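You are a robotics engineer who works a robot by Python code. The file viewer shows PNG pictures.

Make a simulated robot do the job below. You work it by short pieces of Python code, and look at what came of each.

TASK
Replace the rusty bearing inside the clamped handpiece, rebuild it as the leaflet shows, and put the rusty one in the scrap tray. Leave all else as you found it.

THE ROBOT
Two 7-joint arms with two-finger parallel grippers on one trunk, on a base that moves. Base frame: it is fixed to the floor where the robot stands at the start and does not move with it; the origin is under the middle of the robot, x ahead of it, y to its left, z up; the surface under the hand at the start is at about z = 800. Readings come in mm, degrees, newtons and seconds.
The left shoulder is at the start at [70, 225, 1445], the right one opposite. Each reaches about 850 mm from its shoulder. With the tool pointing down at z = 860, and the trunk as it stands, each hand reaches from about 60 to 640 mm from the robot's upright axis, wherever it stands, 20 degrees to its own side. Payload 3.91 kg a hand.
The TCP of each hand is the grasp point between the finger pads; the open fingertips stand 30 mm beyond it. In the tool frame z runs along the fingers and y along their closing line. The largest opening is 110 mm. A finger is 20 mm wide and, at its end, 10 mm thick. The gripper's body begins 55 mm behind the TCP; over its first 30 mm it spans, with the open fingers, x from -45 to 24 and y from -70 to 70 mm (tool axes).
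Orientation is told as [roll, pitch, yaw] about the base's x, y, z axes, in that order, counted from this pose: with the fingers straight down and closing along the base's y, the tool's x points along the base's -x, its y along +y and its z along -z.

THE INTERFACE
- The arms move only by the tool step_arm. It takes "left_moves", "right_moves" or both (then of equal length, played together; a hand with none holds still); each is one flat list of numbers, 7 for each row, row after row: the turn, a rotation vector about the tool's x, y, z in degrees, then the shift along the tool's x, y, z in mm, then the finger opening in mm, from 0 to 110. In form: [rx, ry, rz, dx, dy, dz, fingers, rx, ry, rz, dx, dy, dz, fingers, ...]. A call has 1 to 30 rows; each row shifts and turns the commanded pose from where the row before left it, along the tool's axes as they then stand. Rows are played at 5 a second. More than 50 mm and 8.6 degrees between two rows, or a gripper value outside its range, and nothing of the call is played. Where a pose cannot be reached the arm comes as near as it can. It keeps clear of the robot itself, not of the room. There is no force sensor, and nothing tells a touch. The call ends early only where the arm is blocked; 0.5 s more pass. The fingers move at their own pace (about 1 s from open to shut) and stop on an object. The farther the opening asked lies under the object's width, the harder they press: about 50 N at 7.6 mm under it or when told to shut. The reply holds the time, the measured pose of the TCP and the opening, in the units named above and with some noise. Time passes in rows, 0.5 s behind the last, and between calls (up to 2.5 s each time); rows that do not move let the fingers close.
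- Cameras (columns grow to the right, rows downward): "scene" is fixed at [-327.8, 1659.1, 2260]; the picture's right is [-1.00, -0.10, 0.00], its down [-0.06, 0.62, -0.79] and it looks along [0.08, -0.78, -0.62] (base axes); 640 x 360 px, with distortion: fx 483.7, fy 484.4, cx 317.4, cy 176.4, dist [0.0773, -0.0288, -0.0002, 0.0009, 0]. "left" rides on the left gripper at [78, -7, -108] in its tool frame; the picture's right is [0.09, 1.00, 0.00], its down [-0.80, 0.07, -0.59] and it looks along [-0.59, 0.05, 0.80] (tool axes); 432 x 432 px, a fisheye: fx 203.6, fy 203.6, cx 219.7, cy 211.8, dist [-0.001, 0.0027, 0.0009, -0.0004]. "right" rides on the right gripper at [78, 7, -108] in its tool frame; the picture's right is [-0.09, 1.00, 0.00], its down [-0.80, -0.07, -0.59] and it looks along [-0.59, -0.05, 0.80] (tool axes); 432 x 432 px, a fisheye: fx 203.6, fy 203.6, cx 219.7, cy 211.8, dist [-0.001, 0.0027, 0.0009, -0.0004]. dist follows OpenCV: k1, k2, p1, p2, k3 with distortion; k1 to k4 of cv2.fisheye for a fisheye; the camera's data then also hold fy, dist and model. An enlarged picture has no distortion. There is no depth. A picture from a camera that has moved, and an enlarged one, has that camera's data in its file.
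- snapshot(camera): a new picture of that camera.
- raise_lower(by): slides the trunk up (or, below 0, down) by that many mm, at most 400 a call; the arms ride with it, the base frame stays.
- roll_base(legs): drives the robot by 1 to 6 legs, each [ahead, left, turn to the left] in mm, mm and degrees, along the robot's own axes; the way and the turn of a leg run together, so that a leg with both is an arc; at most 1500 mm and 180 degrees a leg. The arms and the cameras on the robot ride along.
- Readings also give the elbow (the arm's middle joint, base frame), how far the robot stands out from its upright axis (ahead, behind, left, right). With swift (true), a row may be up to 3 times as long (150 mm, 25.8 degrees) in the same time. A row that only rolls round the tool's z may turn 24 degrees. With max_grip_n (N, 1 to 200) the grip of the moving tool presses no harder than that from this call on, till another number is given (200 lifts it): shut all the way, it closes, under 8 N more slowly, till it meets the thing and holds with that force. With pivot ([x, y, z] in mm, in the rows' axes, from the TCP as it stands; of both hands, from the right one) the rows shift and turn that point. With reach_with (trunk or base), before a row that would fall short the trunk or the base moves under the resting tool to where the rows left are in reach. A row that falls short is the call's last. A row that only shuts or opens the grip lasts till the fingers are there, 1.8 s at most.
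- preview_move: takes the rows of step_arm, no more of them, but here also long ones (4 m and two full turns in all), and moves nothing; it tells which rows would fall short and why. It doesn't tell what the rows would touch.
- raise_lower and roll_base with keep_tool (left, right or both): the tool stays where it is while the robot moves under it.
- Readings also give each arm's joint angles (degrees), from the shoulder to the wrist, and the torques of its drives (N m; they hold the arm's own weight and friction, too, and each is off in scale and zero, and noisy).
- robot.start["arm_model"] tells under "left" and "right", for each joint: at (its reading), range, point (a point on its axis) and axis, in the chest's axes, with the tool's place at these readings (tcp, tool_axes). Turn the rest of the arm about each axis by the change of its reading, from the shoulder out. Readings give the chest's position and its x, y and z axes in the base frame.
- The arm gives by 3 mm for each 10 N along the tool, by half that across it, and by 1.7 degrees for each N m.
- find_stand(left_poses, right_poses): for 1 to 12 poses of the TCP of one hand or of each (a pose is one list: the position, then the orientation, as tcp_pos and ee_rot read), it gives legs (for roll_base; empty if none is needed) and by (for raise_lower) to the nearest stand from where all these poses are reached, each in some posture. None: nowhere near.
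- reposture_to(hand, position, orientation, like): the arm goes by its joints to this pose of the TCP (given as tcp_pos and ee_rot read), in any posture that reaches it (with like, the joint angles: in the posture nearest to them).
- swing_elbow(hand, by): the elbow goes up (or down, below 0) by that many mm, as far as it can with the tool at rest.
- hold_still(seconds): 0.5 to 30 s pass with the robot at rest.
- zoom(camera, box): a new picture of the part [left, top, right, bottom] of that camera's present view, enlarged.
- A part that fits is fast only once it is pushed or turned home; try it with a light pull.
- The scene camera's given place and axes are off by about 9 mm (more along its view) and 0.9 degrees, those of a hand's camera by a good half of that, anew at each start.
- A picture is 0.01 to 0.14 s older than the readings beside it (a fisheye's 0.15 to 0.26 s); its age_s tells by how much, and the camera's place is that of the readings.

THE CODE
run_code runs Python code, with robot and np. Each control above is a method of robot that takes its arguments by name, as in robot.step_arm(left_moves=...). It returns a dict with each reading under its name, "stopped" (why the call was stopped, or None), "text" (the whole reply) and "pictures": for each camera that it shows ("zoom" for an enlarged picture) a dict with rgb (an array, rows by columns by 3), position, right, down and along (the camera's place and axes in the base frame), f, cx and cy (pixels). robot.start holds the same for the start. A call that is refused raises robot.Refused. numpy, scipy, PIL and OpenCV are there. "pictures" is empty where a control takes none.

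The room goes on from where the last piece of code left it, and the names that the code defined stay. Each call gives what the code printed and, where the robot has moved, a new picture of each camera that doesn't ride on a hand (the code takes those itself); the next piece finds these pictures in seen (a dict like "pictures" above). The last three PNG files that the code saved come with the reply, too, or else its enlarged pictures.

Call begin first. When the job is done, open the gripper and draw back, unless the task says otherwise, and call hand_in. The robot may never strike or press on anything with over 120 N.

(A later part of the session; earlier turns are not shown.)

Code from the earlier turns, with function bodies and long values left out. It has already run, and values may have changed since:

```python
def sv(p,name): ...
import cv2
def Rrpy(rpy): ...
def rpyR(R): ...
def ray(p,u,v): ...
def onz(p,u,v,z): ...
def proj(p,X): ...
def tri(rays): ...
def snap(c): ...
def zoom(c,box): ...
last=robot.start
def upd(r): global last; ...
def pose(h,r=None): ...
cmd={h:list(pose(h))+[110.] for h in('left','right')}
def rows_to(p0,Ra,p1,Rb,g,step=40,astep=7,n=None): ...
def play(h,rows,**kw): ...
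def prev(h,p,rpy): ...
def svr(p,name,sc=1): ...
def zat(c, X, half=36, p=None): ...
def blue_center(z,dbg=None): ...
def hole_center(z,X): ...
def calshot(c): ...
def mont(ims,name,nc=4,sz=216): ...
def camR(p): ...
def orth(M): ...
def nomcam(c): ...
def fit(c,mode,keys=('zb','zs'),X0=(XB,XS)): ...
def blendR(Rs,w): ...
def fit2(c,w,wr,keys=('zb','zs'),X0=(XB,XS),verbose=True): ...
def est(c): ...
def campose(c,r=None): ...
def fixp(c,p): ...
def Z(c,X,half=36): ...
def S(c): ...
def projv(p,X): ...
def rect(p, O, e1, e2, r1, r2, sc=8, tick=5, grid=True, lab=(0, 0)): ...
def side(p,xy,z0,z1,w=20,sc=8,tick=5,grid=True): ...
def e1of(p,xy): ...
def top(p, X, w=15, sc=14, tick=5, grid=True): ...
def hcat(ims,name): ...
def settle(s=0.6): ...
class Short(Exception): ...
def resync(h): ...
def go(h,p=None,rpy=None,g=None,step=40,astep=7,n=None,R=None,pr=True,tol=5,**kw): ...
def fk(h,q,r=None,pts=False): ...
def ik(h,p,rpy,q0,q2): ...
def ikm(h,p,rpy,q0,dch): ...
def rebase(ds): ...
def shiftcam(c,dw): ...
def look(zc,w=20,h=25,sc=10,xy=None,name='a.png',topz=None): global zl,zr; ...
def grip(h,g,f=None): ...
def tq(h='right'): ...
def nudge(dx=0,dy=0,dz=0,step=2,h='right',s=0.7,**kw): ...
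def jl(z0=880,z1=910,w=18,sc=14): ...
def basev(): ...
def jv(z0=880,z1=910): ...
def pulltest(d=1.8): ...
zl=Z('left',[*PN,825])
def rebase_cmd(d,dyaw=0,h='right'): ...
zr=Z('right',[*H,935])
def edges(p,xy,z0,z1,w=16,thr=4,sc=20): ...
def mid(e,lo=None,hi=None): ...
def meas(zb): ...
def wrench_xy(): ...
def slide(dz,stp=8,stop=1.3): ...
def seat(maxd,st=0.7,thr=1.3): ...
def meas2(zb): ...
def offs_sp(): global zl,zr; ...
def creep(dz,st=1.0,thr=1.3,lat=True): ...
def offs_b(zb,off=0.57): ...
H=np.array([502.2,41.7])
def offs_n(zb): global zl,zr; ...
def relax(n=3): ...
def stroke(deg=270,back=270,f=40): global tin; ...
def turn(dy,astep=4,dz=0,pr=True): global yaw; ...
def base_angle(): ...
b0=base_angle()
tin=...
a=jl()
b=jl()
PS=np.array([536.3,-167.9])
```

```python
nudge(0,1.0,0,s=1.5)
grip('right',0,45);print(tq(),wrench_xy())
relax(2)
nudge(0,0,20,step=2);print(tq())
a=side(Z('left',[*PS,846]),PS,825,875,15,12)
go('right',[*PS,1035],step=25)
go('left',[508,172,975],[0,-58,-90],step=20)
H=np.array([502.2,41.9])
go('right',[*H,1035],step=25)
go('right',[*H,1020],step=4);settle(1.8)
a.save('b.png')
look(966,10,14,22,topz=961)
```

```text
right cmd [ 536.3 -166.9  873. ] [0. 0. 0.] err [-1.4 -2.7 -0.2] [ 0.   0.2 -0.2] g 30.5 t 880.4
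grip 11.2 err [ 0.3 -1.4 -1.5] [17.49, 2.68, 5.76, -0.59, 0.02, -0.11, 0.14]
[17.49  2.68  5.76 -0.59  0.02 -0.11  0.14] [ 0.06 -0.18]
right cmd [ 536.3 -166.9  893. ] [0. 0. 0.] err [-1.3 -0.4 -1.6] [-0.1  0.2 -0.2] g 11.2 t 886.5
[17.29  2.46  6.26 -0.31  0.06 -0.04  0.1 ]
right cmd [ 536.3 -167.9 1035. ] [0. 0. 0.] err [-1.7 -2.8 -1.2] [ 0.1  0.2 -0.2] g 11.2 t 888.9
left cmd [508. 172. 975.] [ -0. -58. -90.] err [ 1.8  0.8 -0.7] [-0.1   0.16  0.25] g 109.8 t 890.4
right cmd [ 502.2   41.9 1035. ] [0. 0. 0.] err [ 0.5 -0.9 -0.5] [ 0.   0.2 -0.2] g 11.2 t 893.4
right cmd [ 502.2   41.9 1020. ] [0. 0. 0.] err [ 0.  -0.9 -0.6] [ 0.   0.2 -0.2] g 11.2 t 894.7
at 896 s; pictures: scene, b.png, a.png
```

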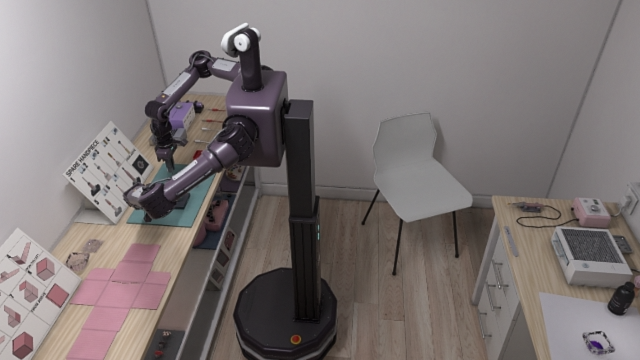

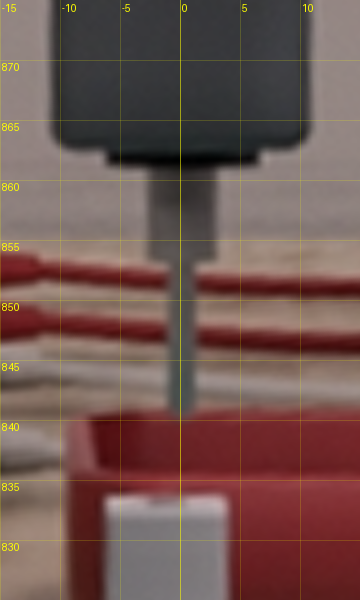

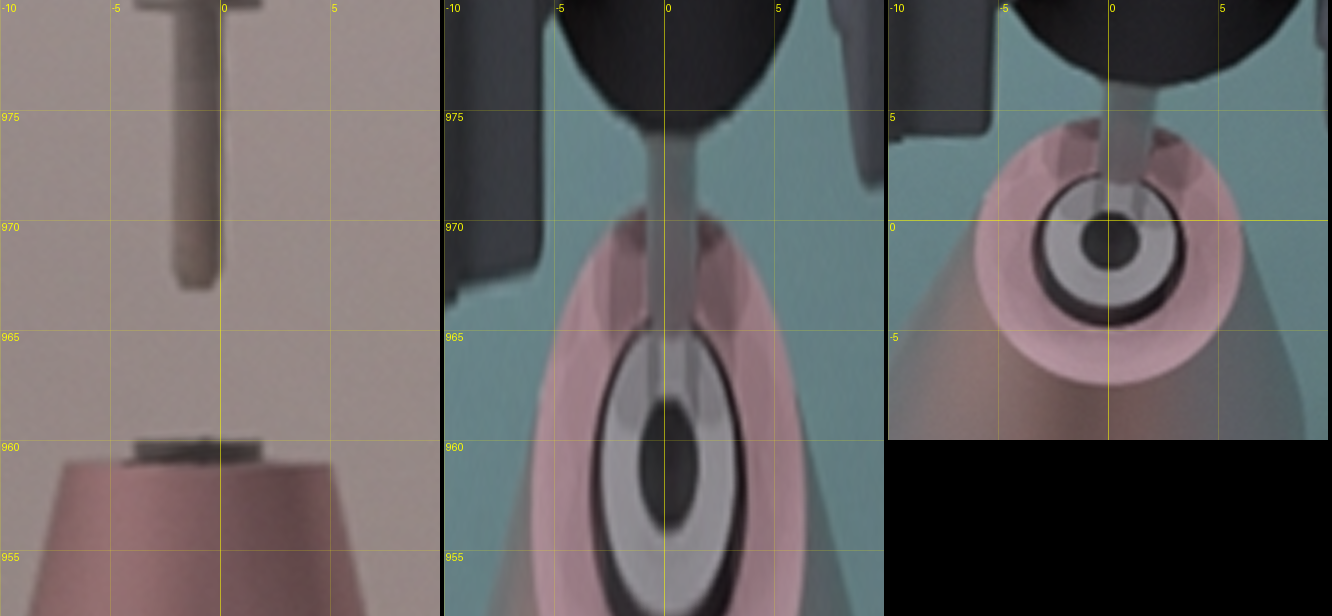

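```python
nudge(0,0.1,-6,step=1,s=1.8)
def offs_p():
    look(963,10,14,22,topz=961)
    p=mid(edges(zl,H,964,969,5));s=mid(edges(zl,H,953,956,9))
    print('L pin',p,'nose',s,'diff',round(p[0]-s[0],2));print('R pin',edges(zr,H,964.5,966,4),'\nR mid',edges(zr,H,955,956,8))
offs_p()
```

```text
right cmd [ 502.2   42.  1014. ] [0. 0. 0.] err [ 0.7 -1.  -0.5] [ 0.   0.2 -0.2] g 11.2 t 898.0
L pin (-1.6400000000000001, 2.2199999999999998) nose (-1.0299999999999998, 14.18) diff -0.61
R pin [(-3.19, 99), (-2.48, 85), (-0.82, 105), (1.55, 101), (2.39, 44), (3.04, 75), (3.78, 121)] 
R mid [(-7.32, 41), (-6.55, 155), (-5.72, 40), (-4.83, 34), (-3.89, 319), (-3.24, 384), (-2.31, 66), (-1.39, 231), (0.81, 129), (1.57, 96), (2.15, 31), (2.66, 307), (3.3, 378), (4.44, 41), (5.04, 32), (6.01, 200), (6.87, 103)]
at 900 s; pictures: scene, a.png
```

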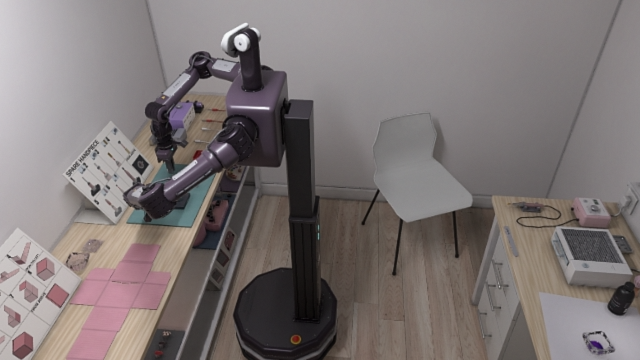

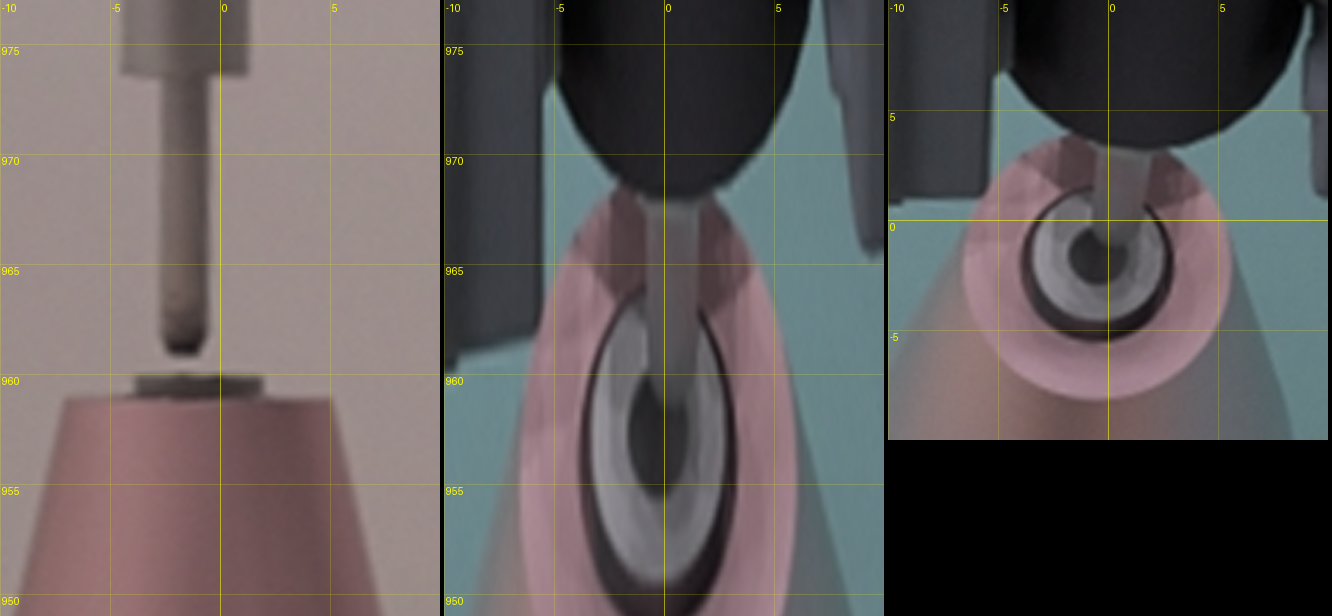

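```python
nudge(-0.55,0.6,-0.2,s=1.8)
offs_p()
```

```text
right cmd [ 501.65   42.6  1013.8 ] [0. 0. 0.] err [ 0.25 -1.5  -0.1 ] [ 0.   0.2 -0.2] g 11.2 t 900.5
L pin (-0.7450000000000001, 2.21) nose (-1.0299999999999998, 14.18) diff 0.28
R pin [(-3.61, 60), (-3.06, 100), (-1.35, 114), (-0.91, 30), (1.03, 100), (2.58, 102), (3.36, 107)] 
R mid [(-7.48, 46), (-6.57, 109), (-5.62, 27), (-4.95, 33), (-3.84, 301), (-3.09, 276), (-2.34, 34), (-1.36, 148), (0.13, 66), (1.11, 156), (1.94, 30), (2.46, 343), (3.24, 323), (4.47, 37), (5.56, 20), (5.97, 214), (7.05, 100)]
at 902 s; pictures: scene, a.png
```

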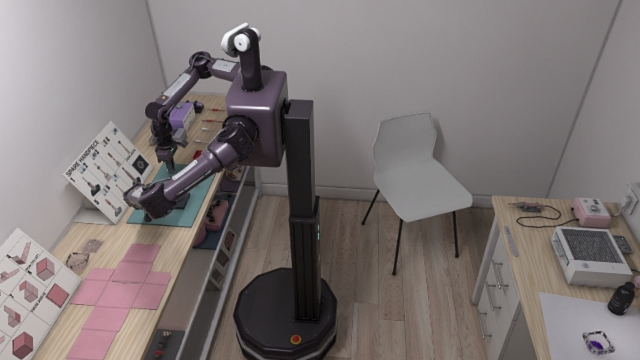

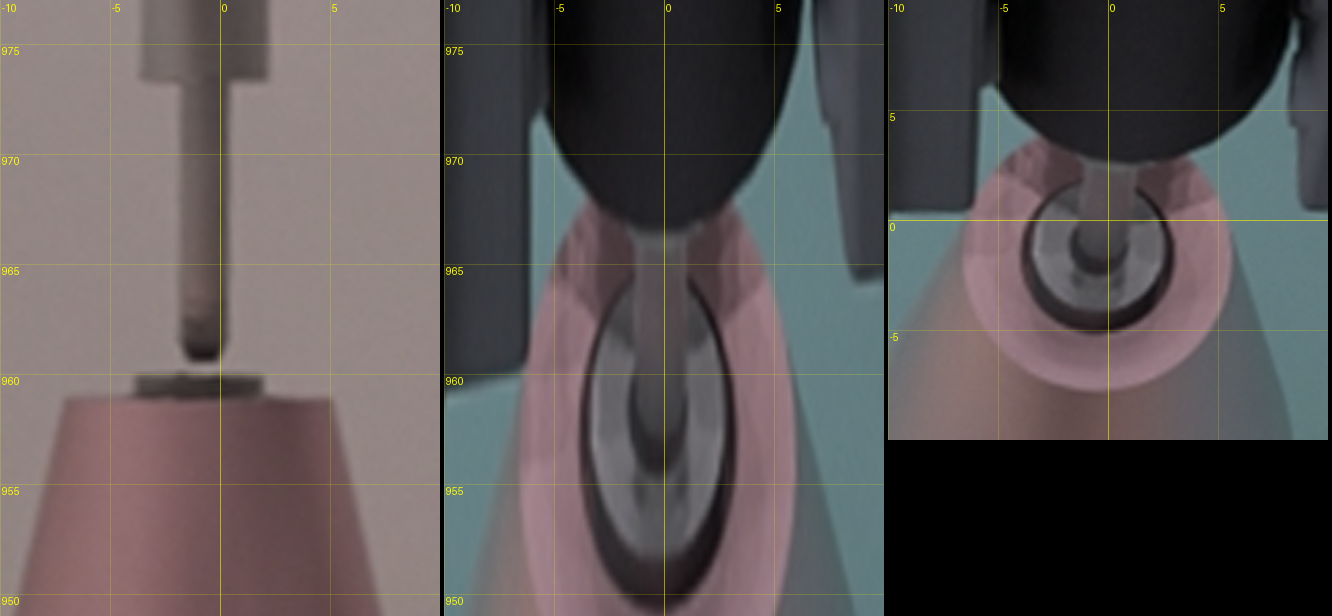

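```python
t0=tq();nudge(0.2,0.1,-2.2,step=0.6,s=0.8);print(tq()-t0,wrench_xy())
def bv(): return side(Z('left',[*H,966]),H,952,992,10,16)
ims=[bv()]
if tq()[0]>t0[0]-1.3:
    ok=creep(-8,st=2,thr=2.0);ims.append(bv())
hcat(ims,'a.png')
```

```text
right cmd [ 501.85   42.7  1011.6 ] [0. 0. 0.] err [-0.05 -1.1   0.1 ] [ 0.   0.2 -0.2] g 11.2 t 903.3
[ 0.03  0.01 -0.17  0.13  0.09  0.11 -0.01] [-0.27  0.5 ]
[ 501.88   42.64 1009.6 ] [ 1.12 -1.04 -0.6 ] -1.17 F [-1.78  0.59]
[ 502.1    42.57 1007.6 ] [-0.5  -1.27 -1.2 ] -0.7 F [-0.24  0.89]
[ 502.13   42.46 1005.6 ] [-0.03 -2.06 -0.3 ] -0.92 F [0.5  1.08]
[ 502.07   42.33 1003.6 ] [0.23 0.17 0.4 ] -2.09 F [-0.49 -0.41]
resists
at 909 s; pictures: scene, a.png
```

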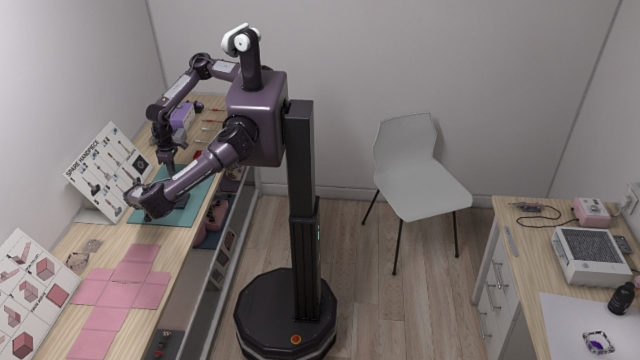

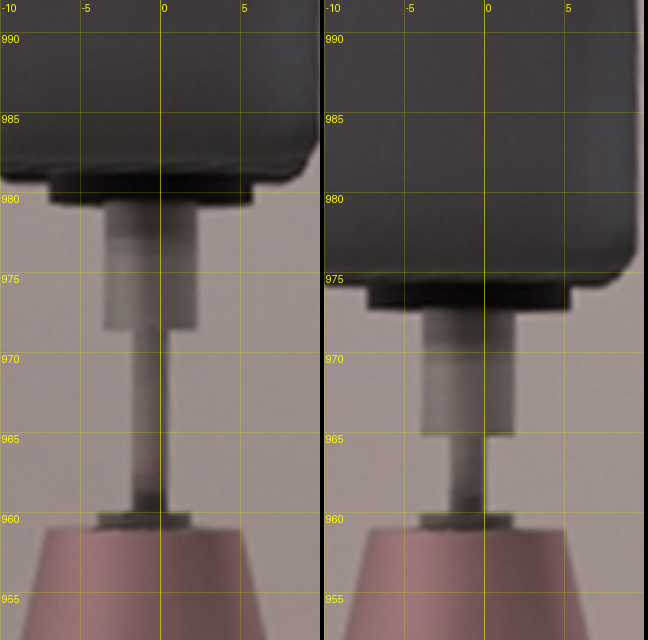

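```python
ims=[]
for i in range(5):
    F=wrench_xy();c=np.clip(-F*0.1,-0.3,0.3) if np.linalg.norm(F)>0.8 else np.zeros(2)
    nudge(c[0],c[1],-1.5,step=0.75,pr=False,tol=8);print(cmd['right'][0],pose('right')[0],(tq()[0]-t0[0]).round(2),wrench_xy());ims.append(bv())
    if tq()[0]<t0[0]-7: break
hcat(ims,'a.png')
```

```text
[ 502.07   42.33 1002.1 ] [ 501.    41.1 1003.9] -2.21 [ 1.31 -0.2 ]
[ 501.93   42.35 1000.6 ] [ 502.8   41.7 1002.9] -1.61 [1.11 0.  ]
[501.82  42.35 999.1 ] [ 501.1   41.2 1000.2] -2.31 [-0.45 -0.2 ]
[501.82  42.35 997.6 ] [502.3  40.8 999.8] -2.86 [-0.55 -0.  ]
[501.82  42.35 996.1 ] [502.3  40.8 999.8] -4.16 [0.16 0.56]
at 915 s; pictures: scene, a.png
```

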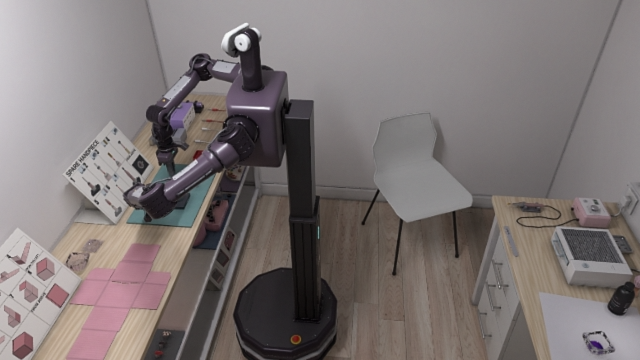

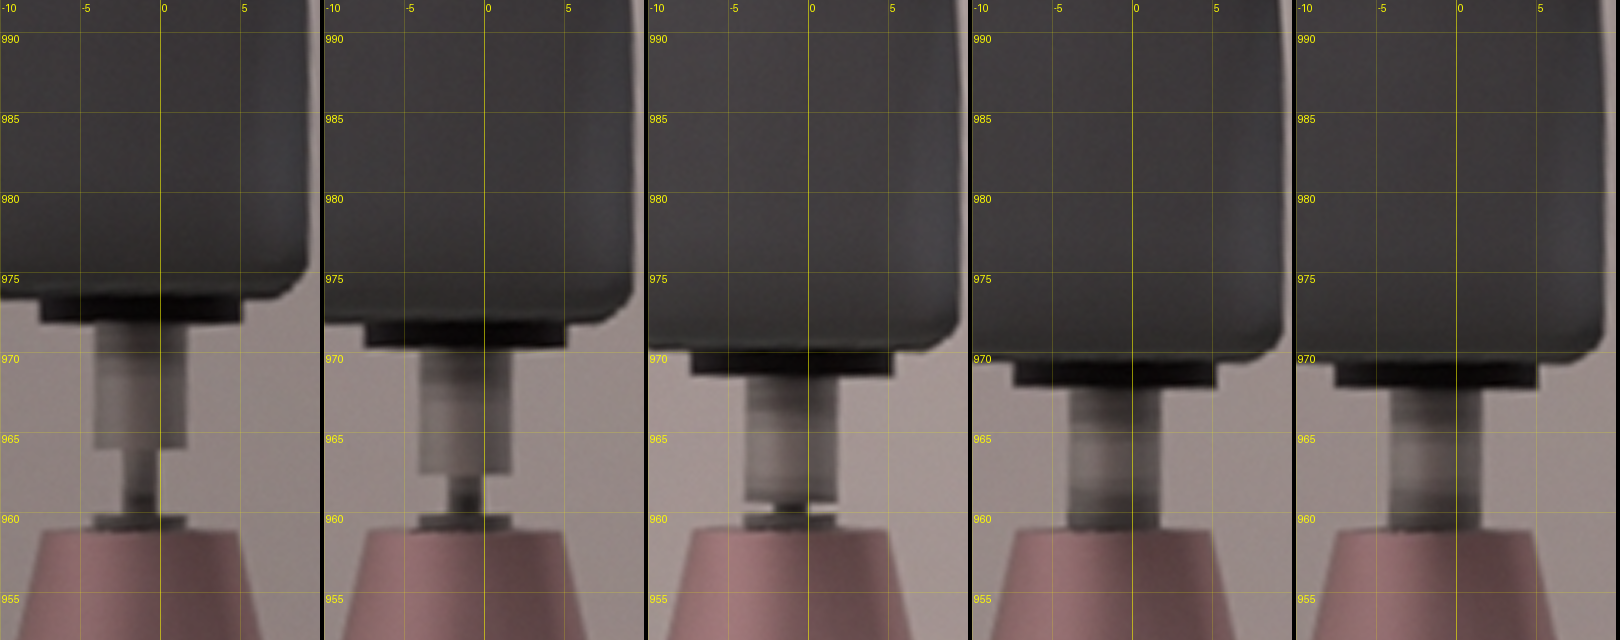

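```python
nudge(0,0,-1.2,step=0.6,tol=8);print(tq()[0]-t0[0]);ims=[bv()]
nudge(0,0,4.5,step=0.75,tol=8);print(tq()[0]-t0[0])
for i in range(4):
    if tq()[0]-t0[0]>0.9: break
    nudge(0,0,0.6,tol=8);print(tq()[0]-t0[0])
ims.append(bv())
nudge(0,0,-2.5,step=0.75,tol=8);print(tq()[0]-t0[0])
nudge(0,0,1.2,step=0.75,tol=8);print(tq()[0]-t0[0])
grip('right',40,200)
nudge(0,0,50,step=8,tol=8)
ims.append(bv())
hcat(ims,'a.png')
zl=Z('left',[*H,900],70);svr(zl,'b.png',2)
```

```text
right cmd [501.82  42.35 994.9 ] [0. 0. 0.] err [ 0.48 -1.55  4.8 ] [ 0.1 -0.1 -0.1] g 11.2 t 915.9
-4.749999999999998
right cmd [501.82  42.35 999.4 ] [0. 0. 0.] err [ 0.58 -1.55  0.4 ] [ 0.1 -0.  -0.1] g 11.2 t 917.9
-1.4199999999999982
right cmd [ 501.82   42.35 1000.  ] [0. 0. 0.] err [ 0.58 -1.55 -0.2 ] [ 0.1 -0.  -0.1] g 11.2 t 918.9
-0.4299999999999997
right cmd [ 501.82   42.35 1000.6 ] [0. 0. 0.] err [ 0.68 -1.55 -0.8 ] [ 0.2  0.1 -0.2] g 11.2 t 919.9
-0.31999999999999673
right cmd [ 501.82   42.35 1001.2 ] [0. 0. 0.] err [ 0.58 -1.65 -1.4 ] [ 0.3 -0.  -0.2] g 11.2 t 921.0
0.19000000000000128
right cmd [ 501.82   42.35 1001.8 ] [0. 0. 0.] err [ 0.58 -1.75 -2.  ] [ 0.3  0.1 -0.2] g 11.2 t 922.1
2.2300000000000004
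right cmd [501.82  42.35 999.3 ] [0. 0. 0.] err [ 0.48 -1.55  0.5 ] [ 0.1 -0.  -0.2] g 11.2 t 923.7
-1.1899999999999977
right cmd [ 501.82   42.35 1000.5 ] [0. 0. 0.] err [ 0.58 -1.45 -0.7 ] [ 0.   0.2 -0.3] g 11.2 t 924.9
-1.0999999999999979
grip 40.1 err [ 0.18 -2.45 -0.4 ] [17.38, 1.07, 7.09, -0.02, 0.13, -0.19, 0.09]
right cmd [ 501.82   42.35 1050.5 ] [0. 0. 0.] err [-0.62 -2.05 -2.2 ] [ 0.   0.2 -0.3] g 40.1 t 929.1
at 930 s; pictures: scene, a.png, b.png
```

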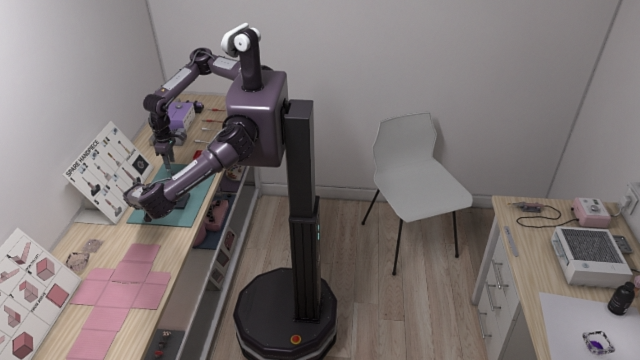

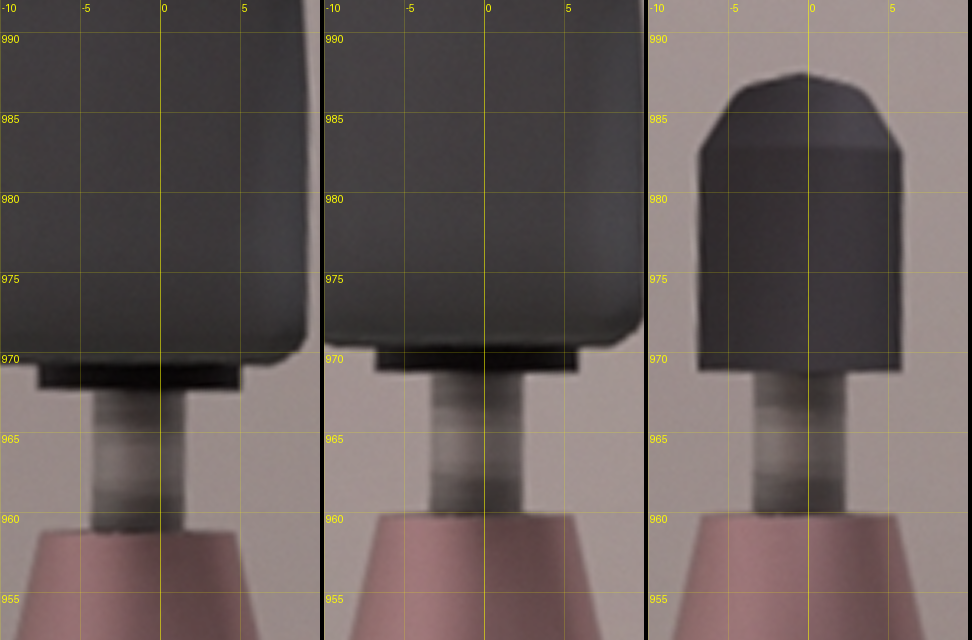

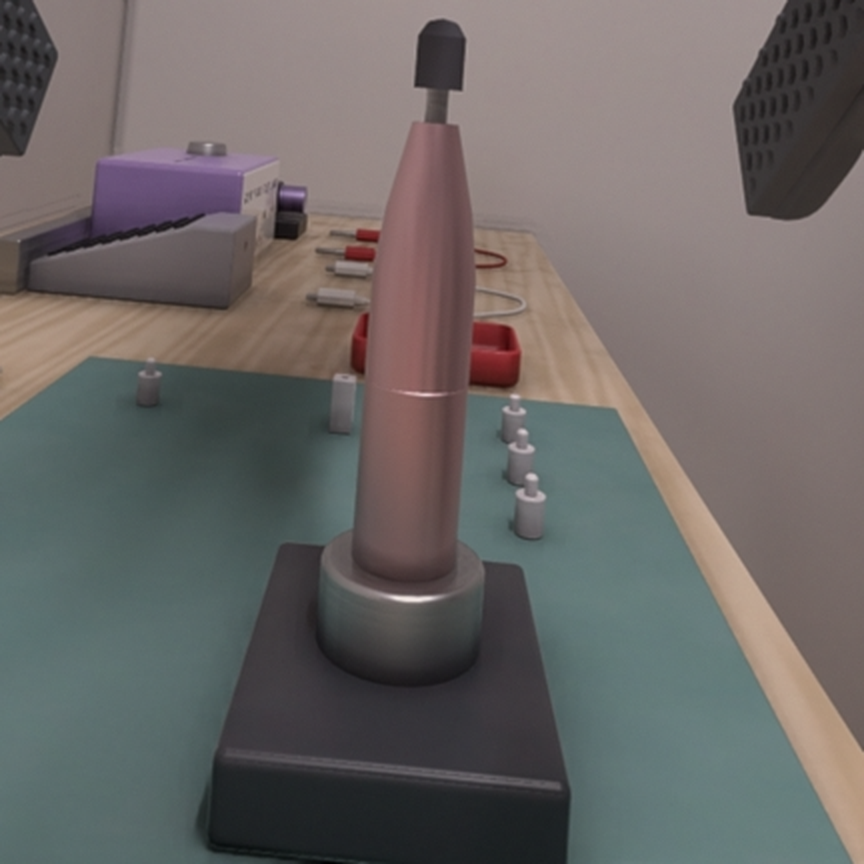

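```python
go('left',[490,300,1060],step=25,tol=8)
go('right',[470,-150,1070],g=110,step=25,tol=8)
go('right',[420,-300,920],[0,-20,0],step=25,tol=8);settle()
zt=Z('right',[470,-321,812],55);svr(zt,'a.png',1.6)
go('right',[420,-200,1090],[0,0,0],step=25,tol=8);settle(1)
sv(S('right'),'b.png')
sv(zoom('scene',[100,110,260,240]),'c.png')
print(last['text'])
```

```text
left cmd [ 490.  300. 1060.] [ -0. -58. -90.] err [0.8 1.4 0.8] [-0.1   0.16  0.25] g 109.8 t 931.8
right cmd [ 470. -150. 1070.] [0. 0. 0.] err [-0.3 -0.6 -0.8] [-0.  -0.1 -0.1] g 109.9 t 934.0
right cmd [ 420. -300.  920.] [  0. -20.   0.] err [-1.9 -1.7 -0.8] [ 0.19  0.3  -0.03] g 109.9 t 936.7
right cmd [ 420. -200. 1090.] [0. 0. 0.] err [-0.3 -0.9 -0.7] [ 0.3 -0.1 -0.1] g 109.9 t 939.5
time_s: 940.5
left_tcp_pos: [491.0, 300.0, 1061.3]
left_ee_rot: [-0.4, -58.1, -89.6]
left_grip_width: 109.8
left_joint angles: [75.5, 64.0, -100.9, 98.3, -31.0, 37.7, 43.0]
left_joint torques: [14.82, 1.11, 8.08, 2.57, 1.04, 0.6, 0.09]
left_elbow: [234.2, 635.4, 1333.5]
right_tcp_pos: [420.1, -200.9, 1089.7]
right_ee_rot: [0.3, 0.0, -0.1]
right_grip_width: 109.9
right_joint angles: [98.1, 76.2, -103.5, 114.7, -83.8, -0.6, 128.3]
right_joint torques: [10.98, -0.56, 7.25, -0.32, 0.09, -0.05, 0.12]
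right_elbow: [179.9, -361.6, 1381.6]
trunk travel left (down, up): [-872.0, 68.0]
robot x, y, heading: [18.1, 146.3, -0.1]
stands out: [540.0, 265.0, 556.0, 582.0]
chest position: [25.0, 150.2, 1376.9]
chest axes: [[1.0, -0.0012, -0.0036], [0.0012, 1.0, 0.0002], [0.0036, -0.0003, 1.0]]
at 940 s; pictures: scene, a.png, b.png, c.png
```

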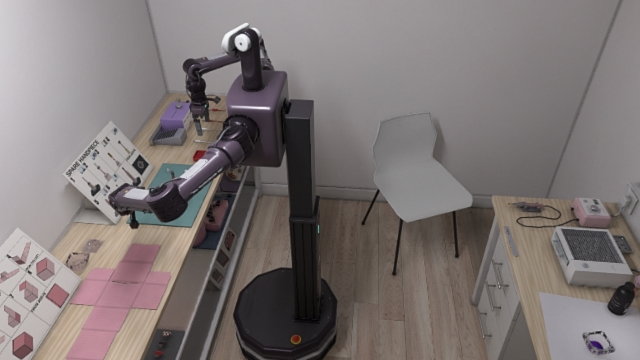

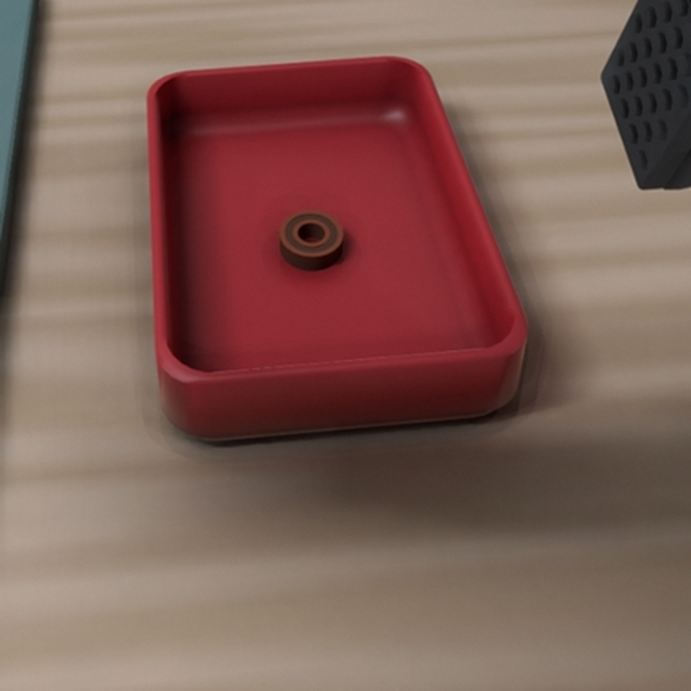

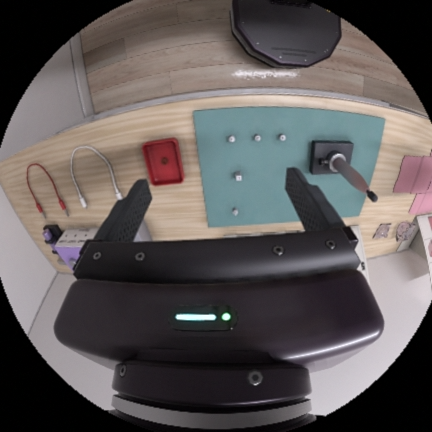

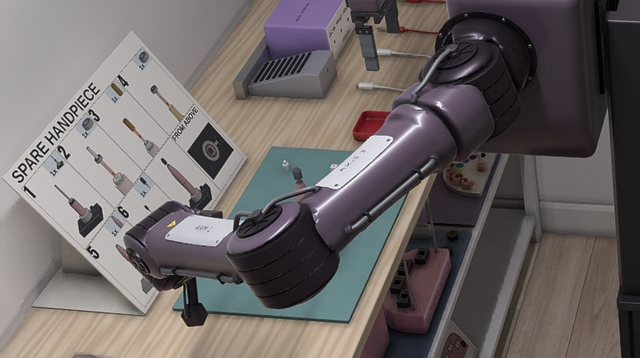

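Request:
hand_in()

```text
Handed in.
```

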